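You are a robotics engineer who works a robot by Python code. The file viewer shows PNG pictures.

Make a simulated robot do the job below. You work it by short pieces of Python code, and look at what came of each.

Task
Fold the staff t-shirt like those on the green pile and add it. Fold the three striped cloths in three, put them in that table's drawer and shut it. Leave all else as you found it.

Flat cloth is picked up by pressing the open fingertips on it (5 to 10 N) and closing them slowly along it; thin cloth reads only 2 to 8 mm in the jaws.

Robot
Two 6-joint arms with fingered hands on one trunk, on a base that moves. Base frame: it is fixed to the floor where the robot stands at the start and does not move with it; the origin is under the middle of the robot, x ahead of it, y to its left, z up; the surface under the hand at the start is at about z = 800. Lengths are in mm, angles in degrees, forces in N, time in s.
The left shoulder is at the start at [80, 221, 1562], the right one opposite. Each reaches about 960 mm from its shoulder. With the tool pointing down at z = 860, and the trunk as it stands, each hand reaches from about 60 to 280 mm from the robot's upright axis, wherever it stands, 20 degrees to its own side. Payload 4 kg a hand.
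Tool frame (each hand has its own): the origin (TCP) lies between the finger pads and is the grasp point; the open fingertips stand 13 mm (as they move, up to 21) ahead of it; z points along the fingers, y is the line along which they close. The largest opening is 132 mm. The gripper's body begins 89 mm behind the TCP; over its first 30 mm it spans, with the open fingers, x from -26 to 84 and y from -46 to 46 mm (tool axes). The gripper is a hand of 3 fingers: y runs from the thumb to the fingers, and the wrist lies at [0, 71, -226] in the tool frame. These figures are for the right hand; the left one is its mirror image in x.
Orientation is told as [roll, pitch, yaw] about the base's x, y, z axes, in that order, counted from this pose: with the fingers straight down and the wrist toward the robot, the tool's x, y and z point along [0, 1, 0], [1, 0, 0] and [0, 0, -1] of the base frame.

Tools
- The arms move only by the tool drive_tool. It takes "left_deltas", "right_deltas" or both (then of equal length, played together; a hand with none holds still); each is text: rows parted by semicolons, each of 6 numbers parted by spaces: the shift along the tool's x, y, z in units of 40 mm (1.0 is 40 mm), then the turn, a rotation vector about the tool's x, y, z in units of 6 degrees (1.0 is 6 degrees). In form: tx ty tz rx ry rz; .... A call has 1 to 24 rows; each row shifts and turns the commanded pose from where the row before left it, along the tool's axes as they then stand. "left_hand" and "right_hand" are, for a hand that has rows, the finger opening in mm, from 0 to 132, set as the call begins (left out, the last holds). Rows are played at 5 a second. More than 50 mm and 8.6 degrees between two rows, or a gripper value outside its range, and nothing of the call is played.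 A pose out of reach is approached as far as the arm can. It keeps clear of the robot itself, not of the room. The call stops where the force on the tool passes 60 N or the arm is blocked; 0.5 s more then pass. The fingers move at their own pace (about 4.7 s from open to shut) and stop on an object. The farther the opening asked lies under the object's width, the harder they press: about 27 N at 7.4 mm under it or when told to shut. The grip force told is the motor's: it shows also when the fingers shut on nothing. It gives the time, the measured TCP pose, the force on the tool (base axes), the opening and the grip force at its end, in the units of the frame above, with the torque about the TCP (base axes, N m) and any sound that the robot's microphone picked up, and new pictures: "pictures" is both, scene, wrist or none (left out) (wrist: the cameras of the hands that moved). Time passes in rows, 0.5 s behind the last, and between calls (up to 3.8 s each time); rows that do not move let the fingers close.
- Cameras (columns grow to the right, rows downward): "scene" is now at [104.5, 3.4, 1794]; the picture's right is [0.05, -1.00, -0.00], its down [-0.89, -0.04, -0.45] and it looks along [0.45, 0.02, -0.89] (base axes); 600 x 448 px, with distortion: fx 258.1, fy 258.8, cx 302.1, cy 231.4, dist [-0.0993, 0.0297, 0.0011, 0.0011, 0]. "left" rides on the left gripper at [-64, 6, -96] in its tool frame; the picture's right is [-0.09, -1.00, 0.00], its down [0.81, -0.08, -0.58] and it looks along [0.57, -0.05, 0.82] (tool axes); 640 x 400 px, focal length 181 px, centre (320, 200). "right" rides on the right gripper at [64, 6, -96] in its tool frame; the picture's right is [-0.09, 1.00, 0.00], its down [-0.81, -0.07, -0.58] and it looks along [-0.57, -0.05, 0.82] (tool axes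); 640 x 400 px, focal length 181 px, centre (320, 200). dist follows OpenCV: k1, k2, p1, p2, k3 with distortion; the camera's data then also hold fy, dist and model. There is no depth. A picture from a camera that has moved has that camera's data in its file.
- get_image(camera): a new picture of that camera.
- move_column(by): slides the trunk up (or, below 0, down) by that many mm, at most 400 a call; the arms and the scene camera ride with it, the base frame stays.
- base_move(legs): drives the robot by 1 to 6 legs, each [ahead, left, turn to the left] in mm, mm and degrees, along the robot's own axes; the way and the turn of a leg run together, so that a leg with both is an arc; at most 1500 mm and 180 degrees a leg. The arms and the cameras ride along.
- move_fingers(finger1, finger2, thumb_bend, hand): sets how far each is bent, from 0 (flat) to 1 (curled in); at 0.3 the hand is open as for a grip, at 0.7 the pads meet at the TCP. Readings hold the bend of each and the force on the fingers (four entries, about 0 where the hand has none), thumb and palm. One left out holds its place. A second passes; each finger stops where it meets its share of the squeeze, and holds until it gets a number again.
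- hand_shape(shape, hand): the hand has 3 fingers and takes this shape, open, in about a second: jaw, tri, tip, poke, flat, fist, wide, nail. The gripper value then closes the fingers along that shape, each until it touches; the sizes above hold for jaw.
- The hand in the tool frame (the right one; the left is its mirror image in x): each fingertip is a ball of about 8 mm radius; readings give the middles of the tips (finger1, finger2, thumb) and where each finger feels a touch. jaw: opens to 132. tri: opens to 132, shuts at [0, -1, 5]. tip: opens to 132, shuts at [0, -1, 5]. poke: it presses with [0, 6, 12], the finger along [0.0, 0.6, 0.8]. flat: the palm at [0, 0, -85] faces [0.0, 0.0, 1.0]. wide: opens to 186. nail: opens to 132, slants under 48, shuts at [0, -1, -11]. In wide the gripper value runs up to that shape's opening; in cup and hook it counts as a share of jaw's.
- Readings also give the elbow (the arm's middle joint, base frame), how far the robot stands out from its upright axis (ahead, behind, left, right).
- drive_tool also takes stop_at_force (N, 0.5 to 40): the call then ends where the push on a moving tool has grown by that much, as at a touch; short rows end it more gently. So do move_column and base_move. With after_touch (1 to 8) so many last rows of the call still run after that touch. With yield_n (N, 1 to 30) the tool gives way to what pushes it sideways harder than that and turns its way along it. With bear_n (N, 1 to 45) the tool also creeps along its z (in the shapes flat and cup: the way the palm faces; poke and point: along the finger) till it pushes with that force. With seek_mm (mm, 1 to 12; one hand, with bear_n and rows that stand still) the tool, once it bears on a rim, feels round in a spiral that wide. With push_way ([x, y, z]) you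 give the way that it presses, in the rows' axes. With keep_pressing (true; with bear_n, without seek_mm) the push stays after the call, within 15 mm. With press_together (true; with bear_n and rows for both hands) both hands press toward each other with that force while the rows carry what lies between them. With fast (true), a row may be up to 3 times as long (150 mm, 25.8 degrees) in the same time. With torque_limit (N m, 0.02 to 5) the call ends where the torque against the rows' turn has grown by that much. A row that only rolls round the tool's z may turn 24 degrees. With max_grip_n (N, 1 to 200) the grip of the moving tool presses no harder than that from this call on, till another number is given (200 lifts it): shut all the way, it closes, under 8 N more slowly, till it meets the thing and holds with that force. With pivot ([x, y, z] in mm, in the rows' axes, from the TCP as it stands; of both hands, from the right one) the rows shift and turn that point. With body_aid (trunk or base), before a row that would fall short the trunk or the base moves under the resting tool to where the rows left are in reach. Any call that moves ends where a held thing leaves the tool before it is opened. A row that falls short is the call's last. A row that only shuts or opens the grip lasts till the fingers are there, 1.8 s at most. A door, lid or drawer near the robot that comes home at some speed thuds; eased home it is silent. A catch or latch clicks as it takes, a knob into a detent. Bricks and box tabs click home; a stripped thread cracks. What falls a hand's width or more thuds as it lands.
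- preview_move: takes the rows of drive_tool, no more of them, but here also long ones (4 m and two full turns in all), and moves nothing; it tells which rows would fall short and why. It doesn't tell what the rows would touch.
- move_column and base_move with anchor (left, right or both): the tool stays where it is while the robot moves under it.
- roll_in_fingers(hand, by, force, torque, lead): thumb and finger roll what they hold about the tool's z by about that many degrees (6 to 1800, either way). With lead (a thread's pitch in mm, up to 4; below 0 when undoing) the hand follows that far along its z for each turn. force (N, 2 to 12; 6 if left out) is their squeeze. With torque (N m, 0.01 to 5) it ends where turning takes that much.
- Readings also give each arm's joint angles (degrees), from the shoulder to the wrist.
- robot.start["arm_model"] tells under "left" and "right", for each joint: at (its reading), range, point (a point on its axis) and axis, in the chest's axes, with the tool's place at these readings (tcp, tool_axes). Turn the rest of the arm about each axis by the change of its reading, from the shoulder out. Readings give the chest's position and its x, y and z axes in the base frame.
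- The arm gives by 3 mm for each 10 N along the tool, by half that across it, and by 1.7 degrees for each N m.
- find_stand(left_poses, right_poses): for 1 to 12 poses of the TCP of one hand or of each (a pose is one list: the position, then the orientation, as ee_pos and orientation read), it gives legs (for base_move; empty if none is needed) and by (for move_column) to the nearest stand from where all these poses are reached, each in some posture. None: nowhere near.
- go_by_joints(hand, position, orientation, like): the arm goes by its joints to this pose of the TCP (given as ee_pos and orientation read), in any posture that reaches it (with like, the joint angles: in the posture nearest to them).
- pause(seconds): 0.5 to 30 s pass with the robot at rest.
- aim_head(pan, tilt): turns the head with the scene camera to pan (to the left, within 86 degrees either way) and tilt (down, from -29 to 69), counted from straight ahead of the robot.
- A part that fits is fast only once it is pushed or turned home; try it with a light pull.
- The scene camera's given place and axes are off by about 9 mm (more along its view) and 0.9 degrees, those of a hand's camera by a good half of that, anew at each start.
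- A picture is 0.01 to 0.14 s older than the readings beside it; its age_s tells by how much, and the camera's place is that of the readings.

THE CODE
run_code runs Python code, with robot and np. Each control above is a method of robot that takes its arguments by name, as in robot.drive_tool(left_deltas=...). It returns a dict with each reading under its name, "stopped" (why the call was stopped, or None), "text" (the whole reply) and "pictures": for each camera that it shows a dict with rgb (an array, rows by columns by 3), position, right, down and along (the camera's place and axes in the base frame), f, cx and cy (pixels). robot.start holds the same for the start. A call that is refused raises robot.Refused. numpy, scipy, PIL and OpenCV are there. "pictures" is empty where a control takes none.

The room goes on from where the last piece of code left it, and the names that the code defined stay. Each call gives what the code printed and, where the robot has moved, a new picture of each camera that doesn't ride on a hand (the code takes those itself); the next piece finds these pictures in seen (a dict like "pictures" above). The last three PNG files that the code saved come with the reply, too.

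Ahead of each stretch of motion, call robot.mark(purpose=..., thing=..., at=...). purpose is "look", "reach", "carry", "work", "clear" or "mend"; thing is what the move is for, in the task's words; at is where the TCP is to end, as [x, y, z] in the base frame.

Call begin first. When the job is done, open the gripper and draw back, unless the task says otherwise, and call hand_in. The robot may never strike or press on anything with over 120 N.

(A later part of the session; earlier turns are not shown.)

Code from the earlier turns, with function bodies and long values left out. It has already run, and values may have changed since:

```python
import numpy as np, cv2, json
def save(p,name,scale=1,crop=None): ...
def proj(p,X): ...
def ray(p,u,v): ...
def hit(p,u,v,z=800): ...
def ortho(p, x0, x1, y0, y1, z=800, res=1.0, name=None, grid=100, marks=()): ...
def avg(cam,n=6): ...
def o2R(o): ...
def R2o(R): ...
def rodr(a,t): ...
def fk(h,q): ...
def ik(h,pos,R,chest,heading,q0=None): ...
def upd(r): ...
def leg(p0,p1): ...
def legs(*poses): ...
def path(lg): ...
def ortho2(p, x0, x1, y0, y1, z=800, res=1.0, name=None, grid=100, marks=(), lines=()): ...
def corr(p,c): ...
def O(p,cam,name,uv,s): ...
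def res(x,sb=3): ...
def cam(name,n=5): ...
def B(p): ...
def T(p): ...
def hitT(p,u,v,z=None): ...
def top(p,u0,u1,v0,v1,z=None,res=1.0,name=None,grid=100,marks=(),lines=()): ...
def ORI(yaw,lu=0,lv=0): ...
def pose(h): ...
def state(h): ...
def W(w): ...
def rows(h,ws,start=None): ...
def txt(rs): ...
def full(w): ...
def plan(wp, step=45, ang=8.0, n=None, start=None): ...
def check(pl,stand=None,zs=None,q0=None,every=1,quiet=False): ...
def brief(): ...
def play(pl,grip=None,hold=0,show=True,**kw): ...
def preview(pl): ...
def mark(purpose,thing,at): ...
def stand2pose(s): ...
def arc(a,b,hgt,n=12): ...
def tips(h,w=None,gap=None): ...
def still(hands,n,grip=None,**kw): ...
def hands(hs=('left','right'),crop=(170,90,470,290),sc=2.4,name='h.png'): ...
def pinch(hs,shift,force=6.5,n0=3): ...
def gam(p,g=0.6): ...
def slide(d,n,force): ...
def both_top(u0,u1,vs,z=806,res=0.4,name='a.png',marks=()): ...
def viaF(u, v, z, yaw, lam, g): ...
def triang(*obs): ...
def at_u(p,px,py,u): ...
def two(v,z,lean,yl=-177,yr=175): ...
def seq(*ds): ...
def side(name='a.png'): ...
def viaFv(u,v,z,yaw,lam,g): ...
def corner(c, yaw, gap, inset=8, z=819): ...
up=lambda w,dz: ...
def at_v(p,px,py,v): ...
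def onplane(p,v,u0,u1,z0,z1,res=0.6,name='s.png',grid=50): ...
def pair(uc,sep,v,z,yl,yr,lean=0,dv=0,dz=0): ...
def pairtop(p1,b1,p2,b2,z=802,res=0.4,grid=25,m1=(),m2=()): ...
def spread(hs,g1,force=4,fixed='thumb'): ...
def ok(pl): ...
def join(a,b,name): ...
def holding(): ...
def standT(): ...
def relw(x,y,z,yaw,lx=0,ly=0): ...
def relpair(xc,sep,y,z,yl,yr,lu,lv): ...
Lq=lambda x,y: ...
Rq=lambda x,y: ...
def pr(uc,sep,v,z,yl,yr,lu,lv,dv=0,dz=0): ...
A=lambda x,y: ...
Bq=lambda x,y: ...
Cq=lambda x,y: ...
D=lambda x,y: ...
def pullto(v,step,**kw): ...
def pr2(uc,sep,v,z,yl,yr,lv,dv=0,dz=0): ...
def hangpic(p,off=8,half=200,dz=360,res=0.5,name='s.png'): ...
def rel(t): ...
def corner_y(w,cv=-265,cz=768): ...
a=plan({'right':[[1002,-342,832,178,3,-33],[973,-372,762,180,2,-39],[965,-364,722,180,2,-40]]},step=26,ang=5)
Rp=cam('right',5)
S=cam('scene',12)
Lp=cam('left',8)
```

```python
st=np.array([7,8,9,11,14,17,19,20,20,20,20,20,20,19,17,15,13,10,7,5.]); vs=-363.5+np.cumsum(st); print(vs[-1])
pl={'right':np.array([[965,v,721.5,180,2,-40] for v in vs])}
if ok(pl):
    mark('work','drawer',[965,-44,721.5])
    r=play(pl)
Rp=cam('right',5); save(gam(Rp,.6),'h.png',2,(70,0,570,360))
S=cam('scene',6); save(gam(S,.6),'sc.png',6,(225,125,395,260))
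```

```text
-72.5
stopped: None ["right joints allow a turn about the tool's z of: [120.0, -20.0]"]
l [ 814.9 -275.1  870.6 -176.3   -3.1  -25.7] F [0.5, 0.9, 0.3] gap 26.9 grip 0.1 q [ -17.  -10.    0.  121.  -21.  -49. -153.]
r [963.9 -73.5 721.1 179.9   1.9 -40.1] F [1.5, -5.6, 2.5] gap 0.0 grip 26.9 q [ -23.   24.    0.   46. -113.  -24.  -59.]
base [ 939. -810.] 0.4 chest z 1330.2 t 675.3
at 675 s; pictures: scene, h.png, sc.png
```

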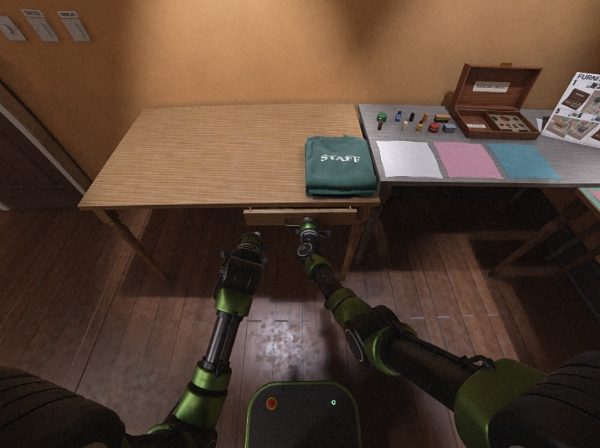

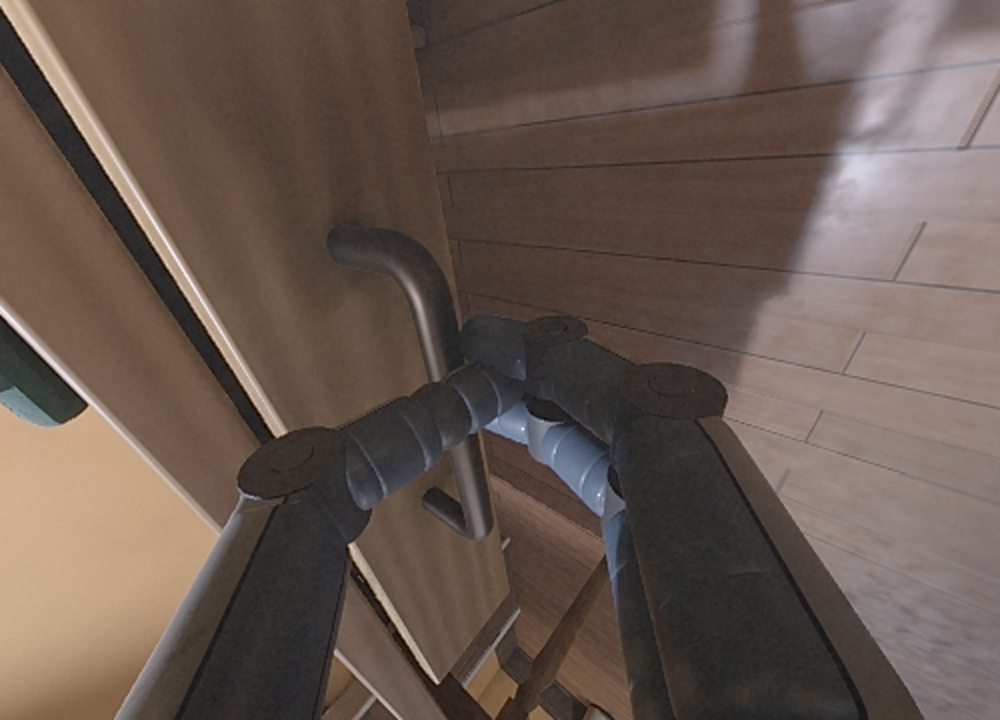

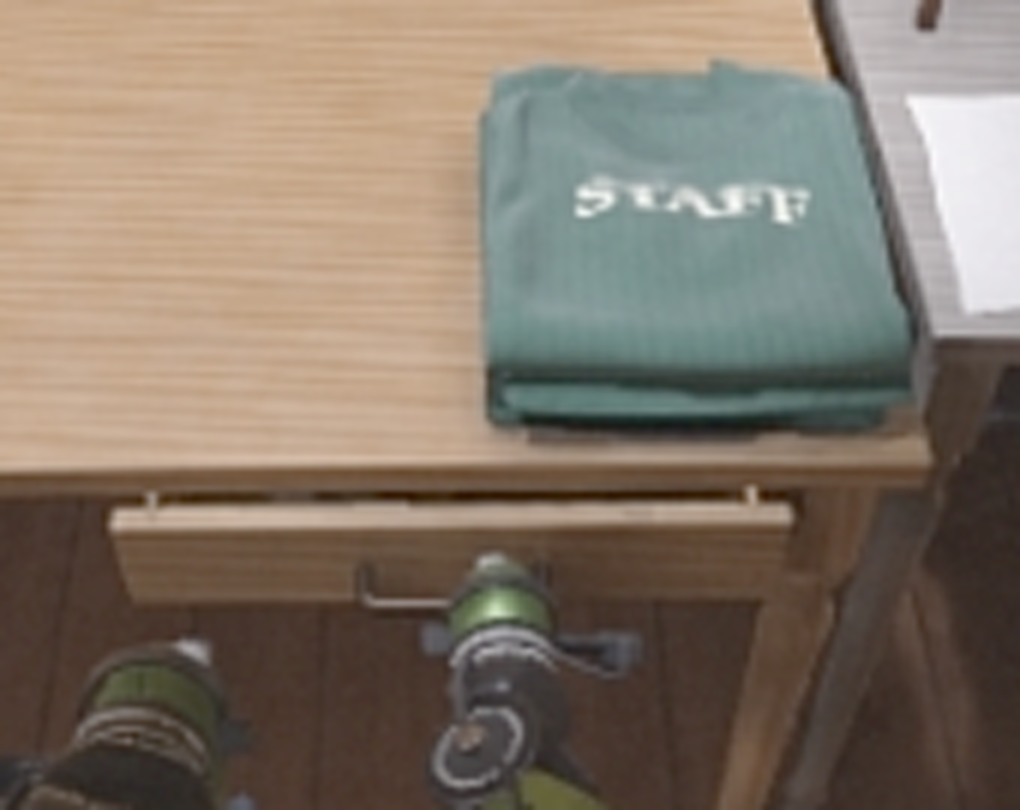

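```python
s=state('right'); vs=np.r_[np.arange(s[1]+4.5,-48,4.5),np.arange(-47,-31,2.5)]
pl={'right':np.array([[964,v,721.2,180,2,-40] for v in vs])}; print(len(vs))
if ok(pl):
    mark('work','drawer',[964,-43,721.2])
    r=play(pl,stop_at_force=8)
    print([l for l in r['text'].split('\n') if 'sound' in l.lower()])
Rp=cam('right',5); save(gam(Rp,.6),'h.png',2,(70,0,570,360))
S=cam('scene',6); save(gam(S,.6),'sc.png',6,(225,125,395,260))
```

```text
12
stopped: stopped in row 12 (right hand): the force on the tool changed by as much as was asked; the commanded pose now lies on the row's line, as far along as the tool got ["right joints allow a turn about the tool's z of: [20.0, -20.0]", 'heard: thud', "stopped in row 12 (right hand): the force on the tool changed by as much as was asked; the commanded pose now lies on the row's line, as far along as the tool got"]
l [ 814.6 -274.8  869.9 -176.3   -3.1  -25.7] F [0.4, 0.3, 0.8] gap 26.9 grip 0.0 q [ -17.  -10.    0.  121.  -21.  -49. -153.]
r [963.7 -37.5 718.9 180.3   2.2 -40. ] F [1.4, -1.5, 0.6] gap 0.0 grip 27.2 q [ -21.   34.    0.   27. -130.  -26.  -41.]
base [ 939. -810.] 0.4 chest z 1330.1 t 678.3
[]
at 678 s; pictures: scene, h.png, sc.png
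```

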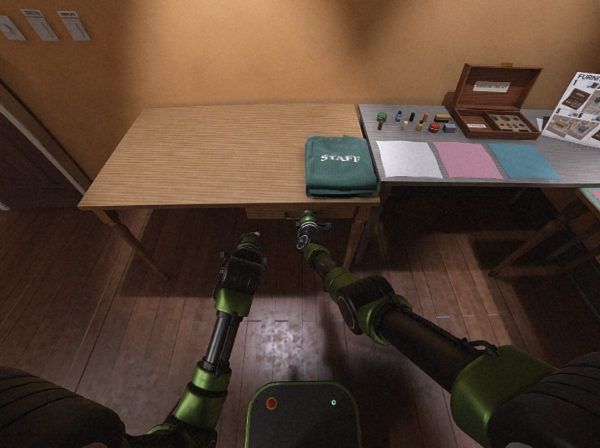

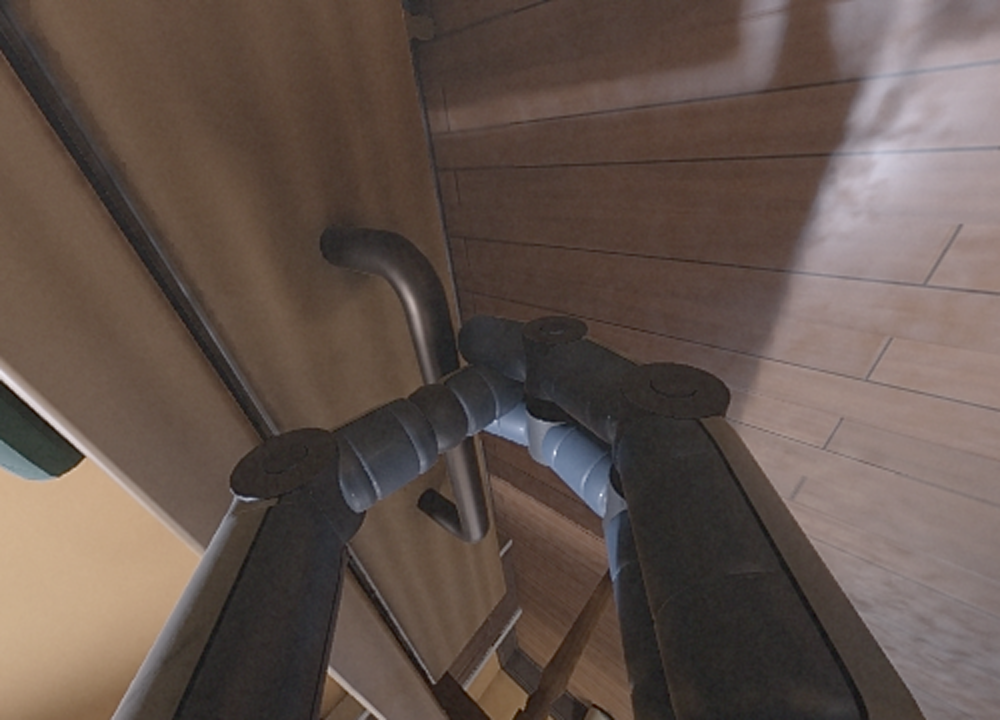

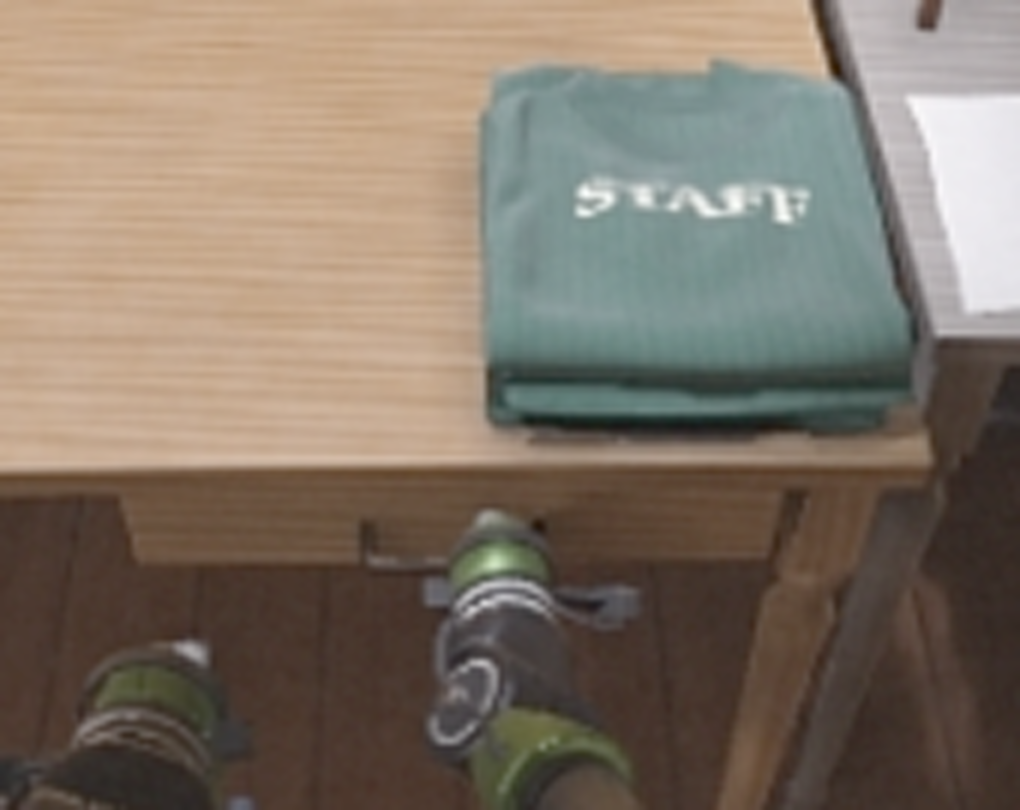

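```python
a=plan({'right':[[968,-85,730,180,2,-39],[1010,-220,810,178,2,-32],[1085,-335,895,176,3,-26]]},step=34,ang=6); n=len(a['right']); print(n)
check(a,quiet=True)
mark('clear','drawer',a['right'][-1])
r=play({'right':a['right'][:2]},show=False)
b=plan({'left':[[793,-335,895,-176,-3,-26]]},n=n-2); b['right']=a['right'][2:]
if ok(b): r=play(b,grip={'left':70,'right':70},hold=3)
S=cam('scene',10); save(gam(S,.6),'sc.png',2.4)
Lp,Rp=hands(crop=(0,0,640,400),sc=1.35)
onplane(gam(S,.6),9,650,1280,620,900,res=0.6)
```

```text
12
right worst 0.0 maxdq 19 elbow zmin 954
stopped: None ["right joints allow a turn about the tool's z of: [320.0, -20.0]"]
stopped: None ['left_mean force: [-0.07, 0.77, 0.73]', 'right_mean force: [1.36, 0.21, 0.95]', "left joints allow a turn about the tool's z of: [10.0, -90.0]", "right joints allow a turn about the tool's z of: [90.0, -10.0]"]
l [ 794.2 -335.3  895.4 -176.2   -3.   -25.7] F [0.0, 0.9, 0.7] gap 69.4 grip 0.0 q [ -16.  -18.    0.  133.  -20.  -51. -155.]
r [1085.2 -335.4  894.4  176.     3.1  -26.1] F [0.9, 0.5, 0.8] gap 70.1 grip 0.1 q [ -17.  -19.    0.  133.  -21.  -51. -154.]
base [ 939. -810.] 0.4 chest z 1330.2 t 682.2
at 682 s; pictures: scene, sc.png, h.png, s.png
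```

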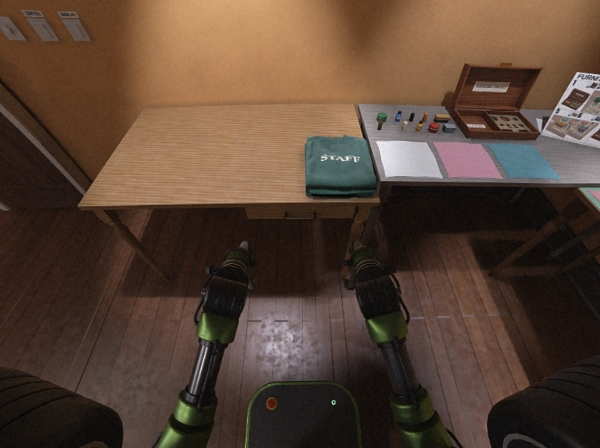

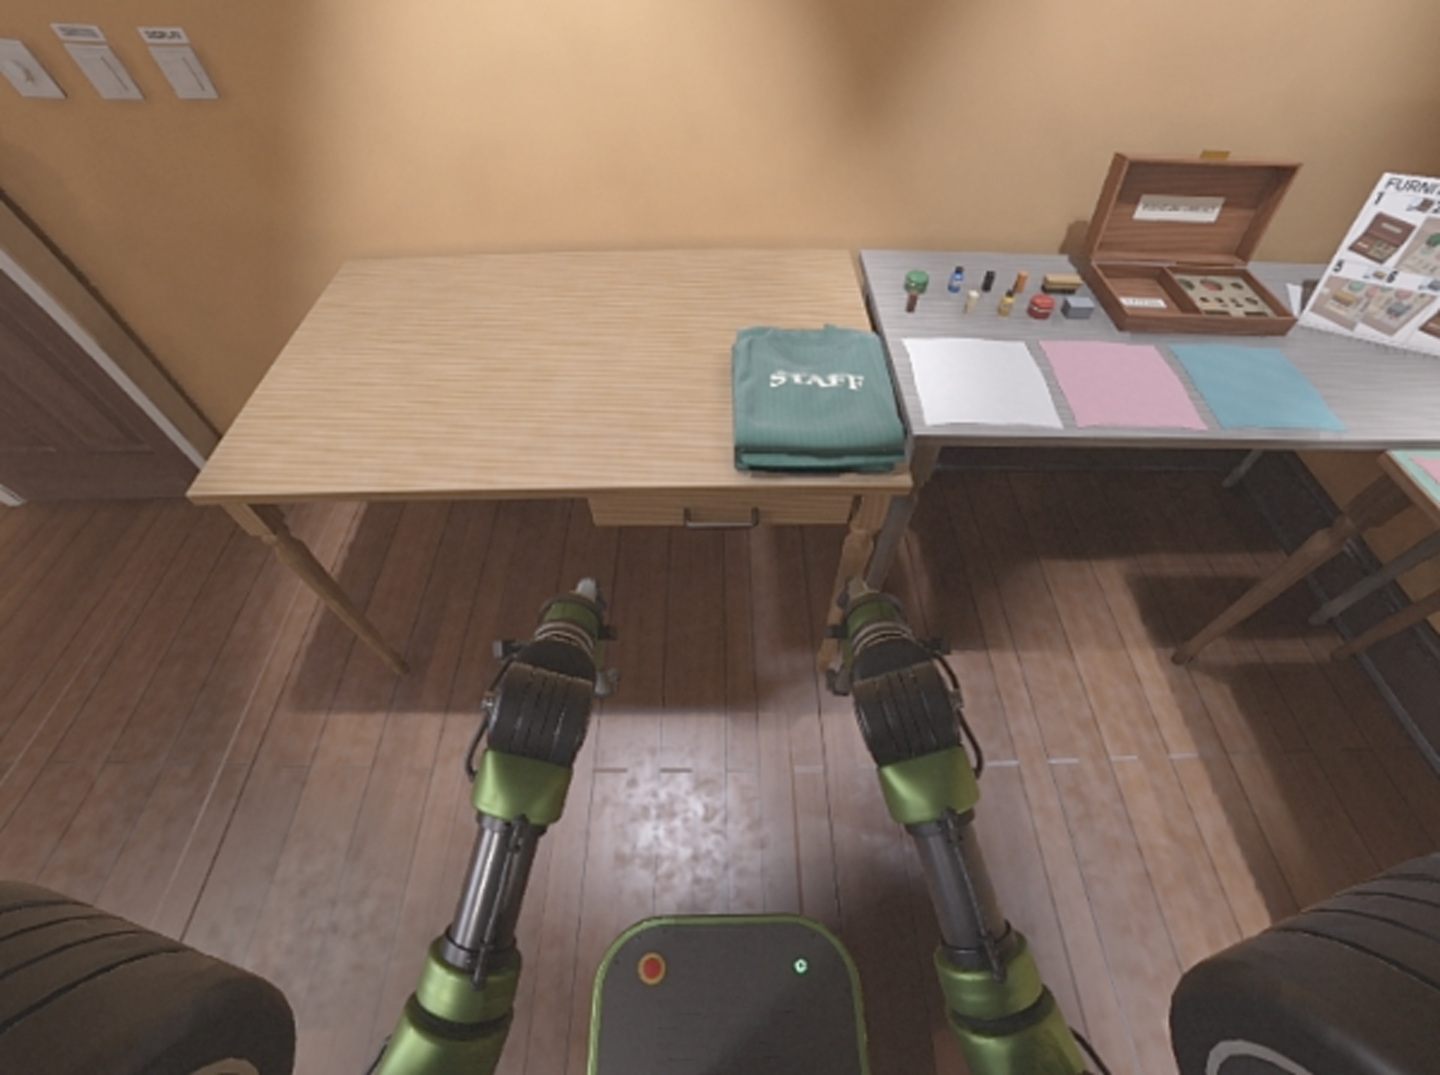

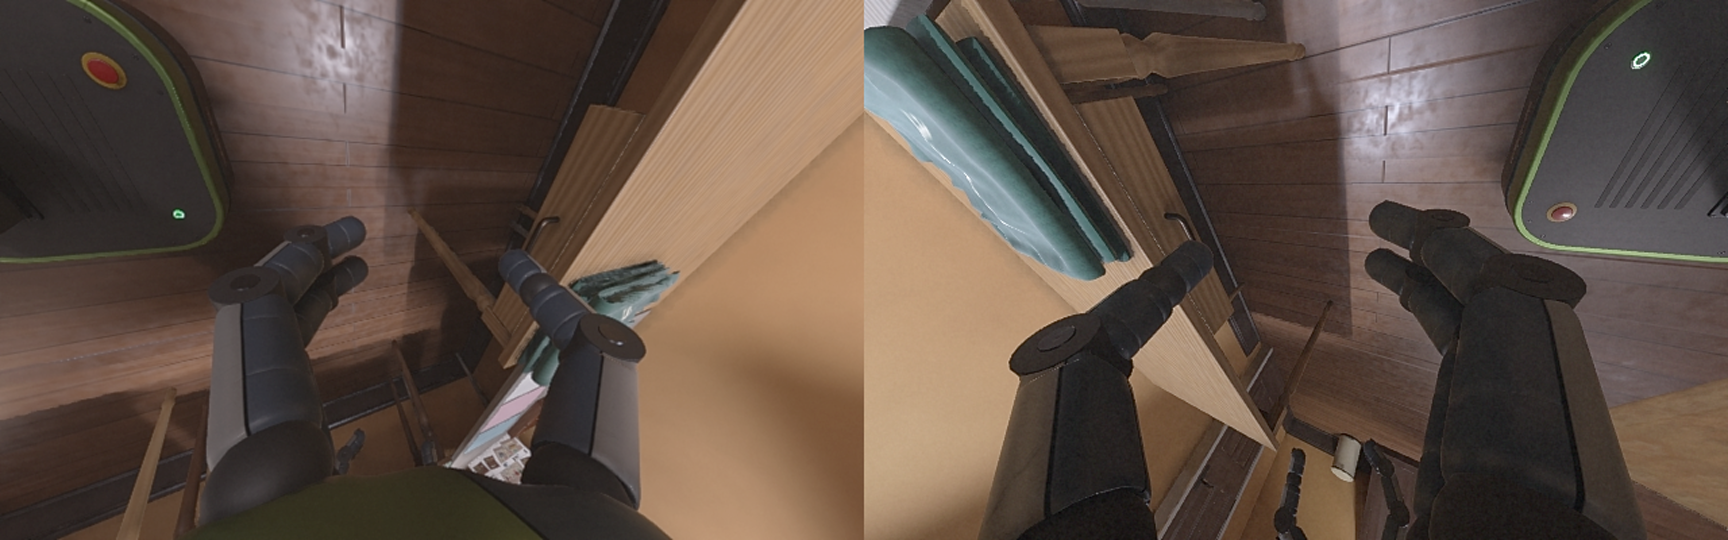

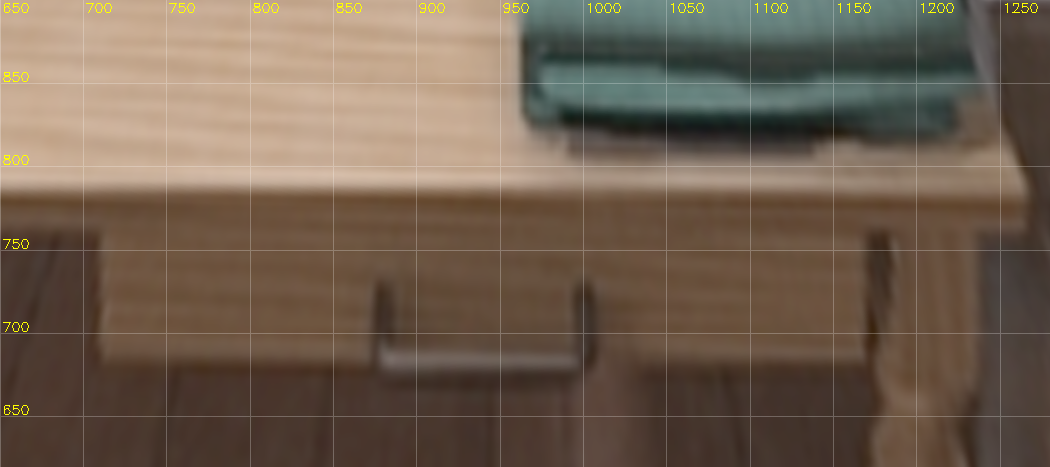

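```python
P0=robot.start['pictures']['scene']; save(gam(P0,.7),'s0.png',2)
print('bar now',triang((Rp,(1182-864)/1.35,217/1.35),(S,755/2.4,524/2.4)).round())
save(gam(S,.6),'sc.png',5,(290,55,600,225))
```

```text
bar now [1000.  -28.  727.]
at 682 s; pictures: s0.png, sc.png
```

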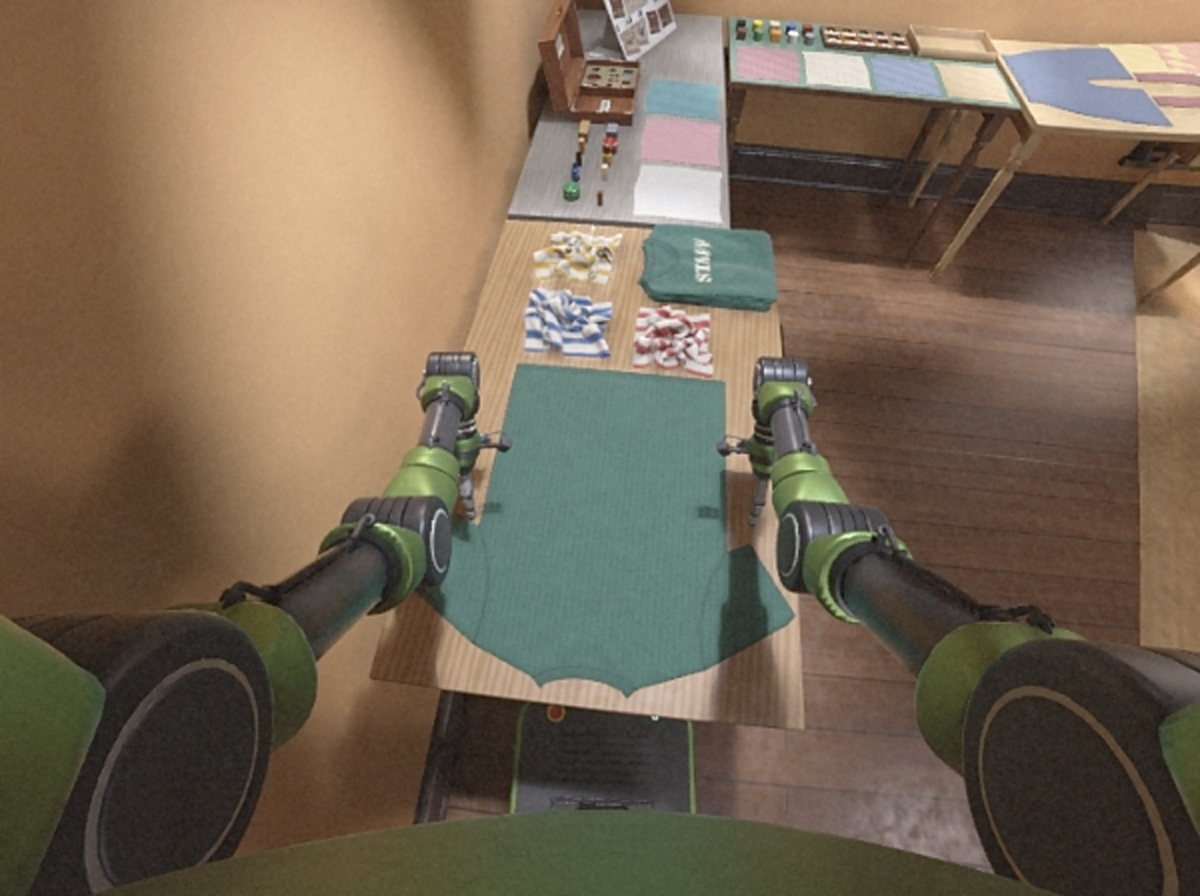

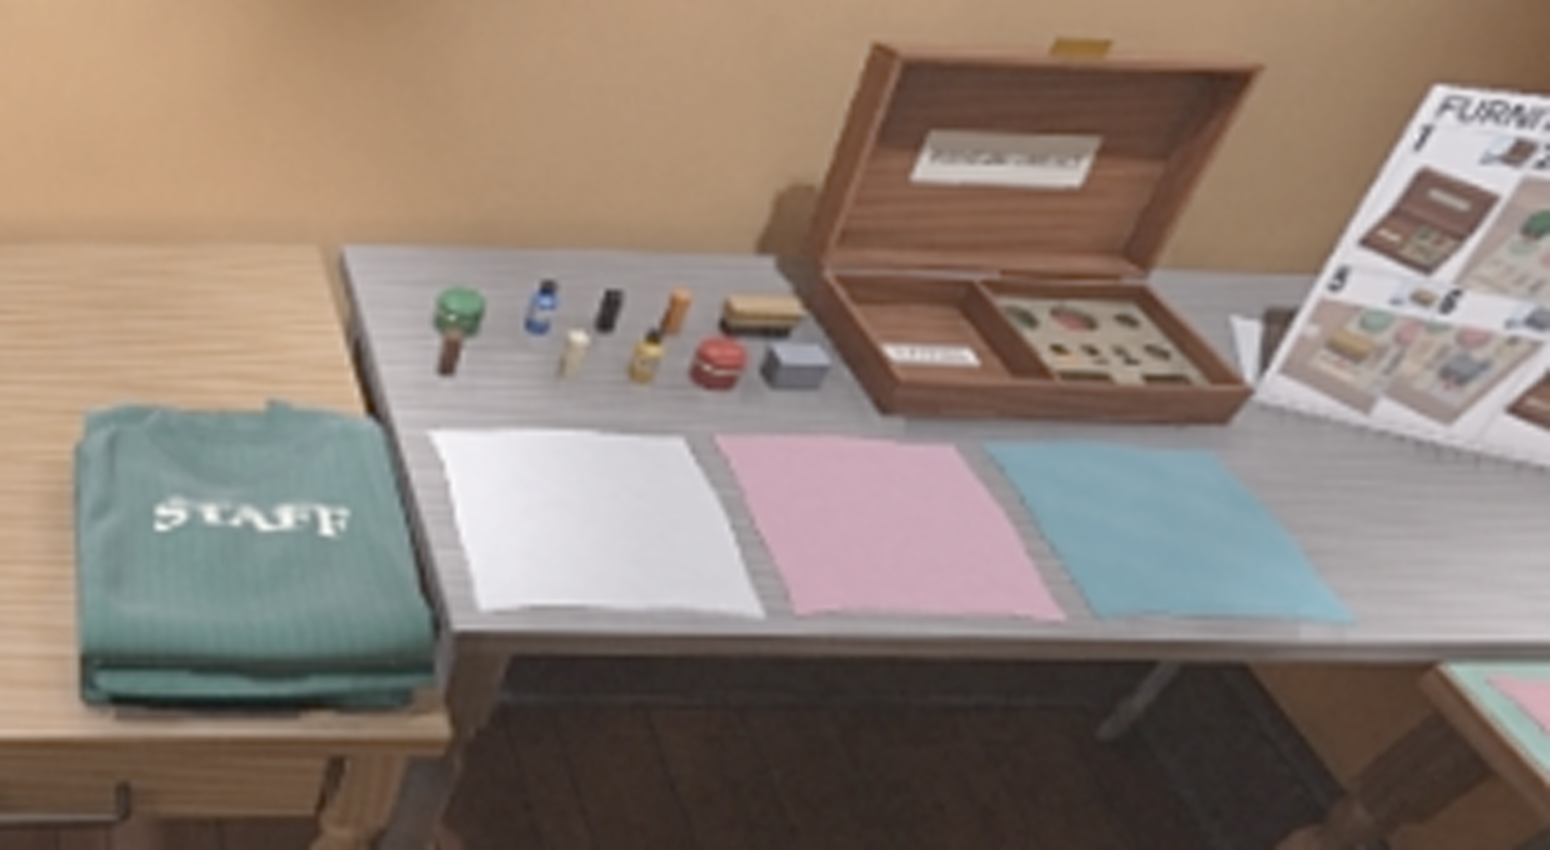

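Request:
hand_in()

```text
Handed in.
```

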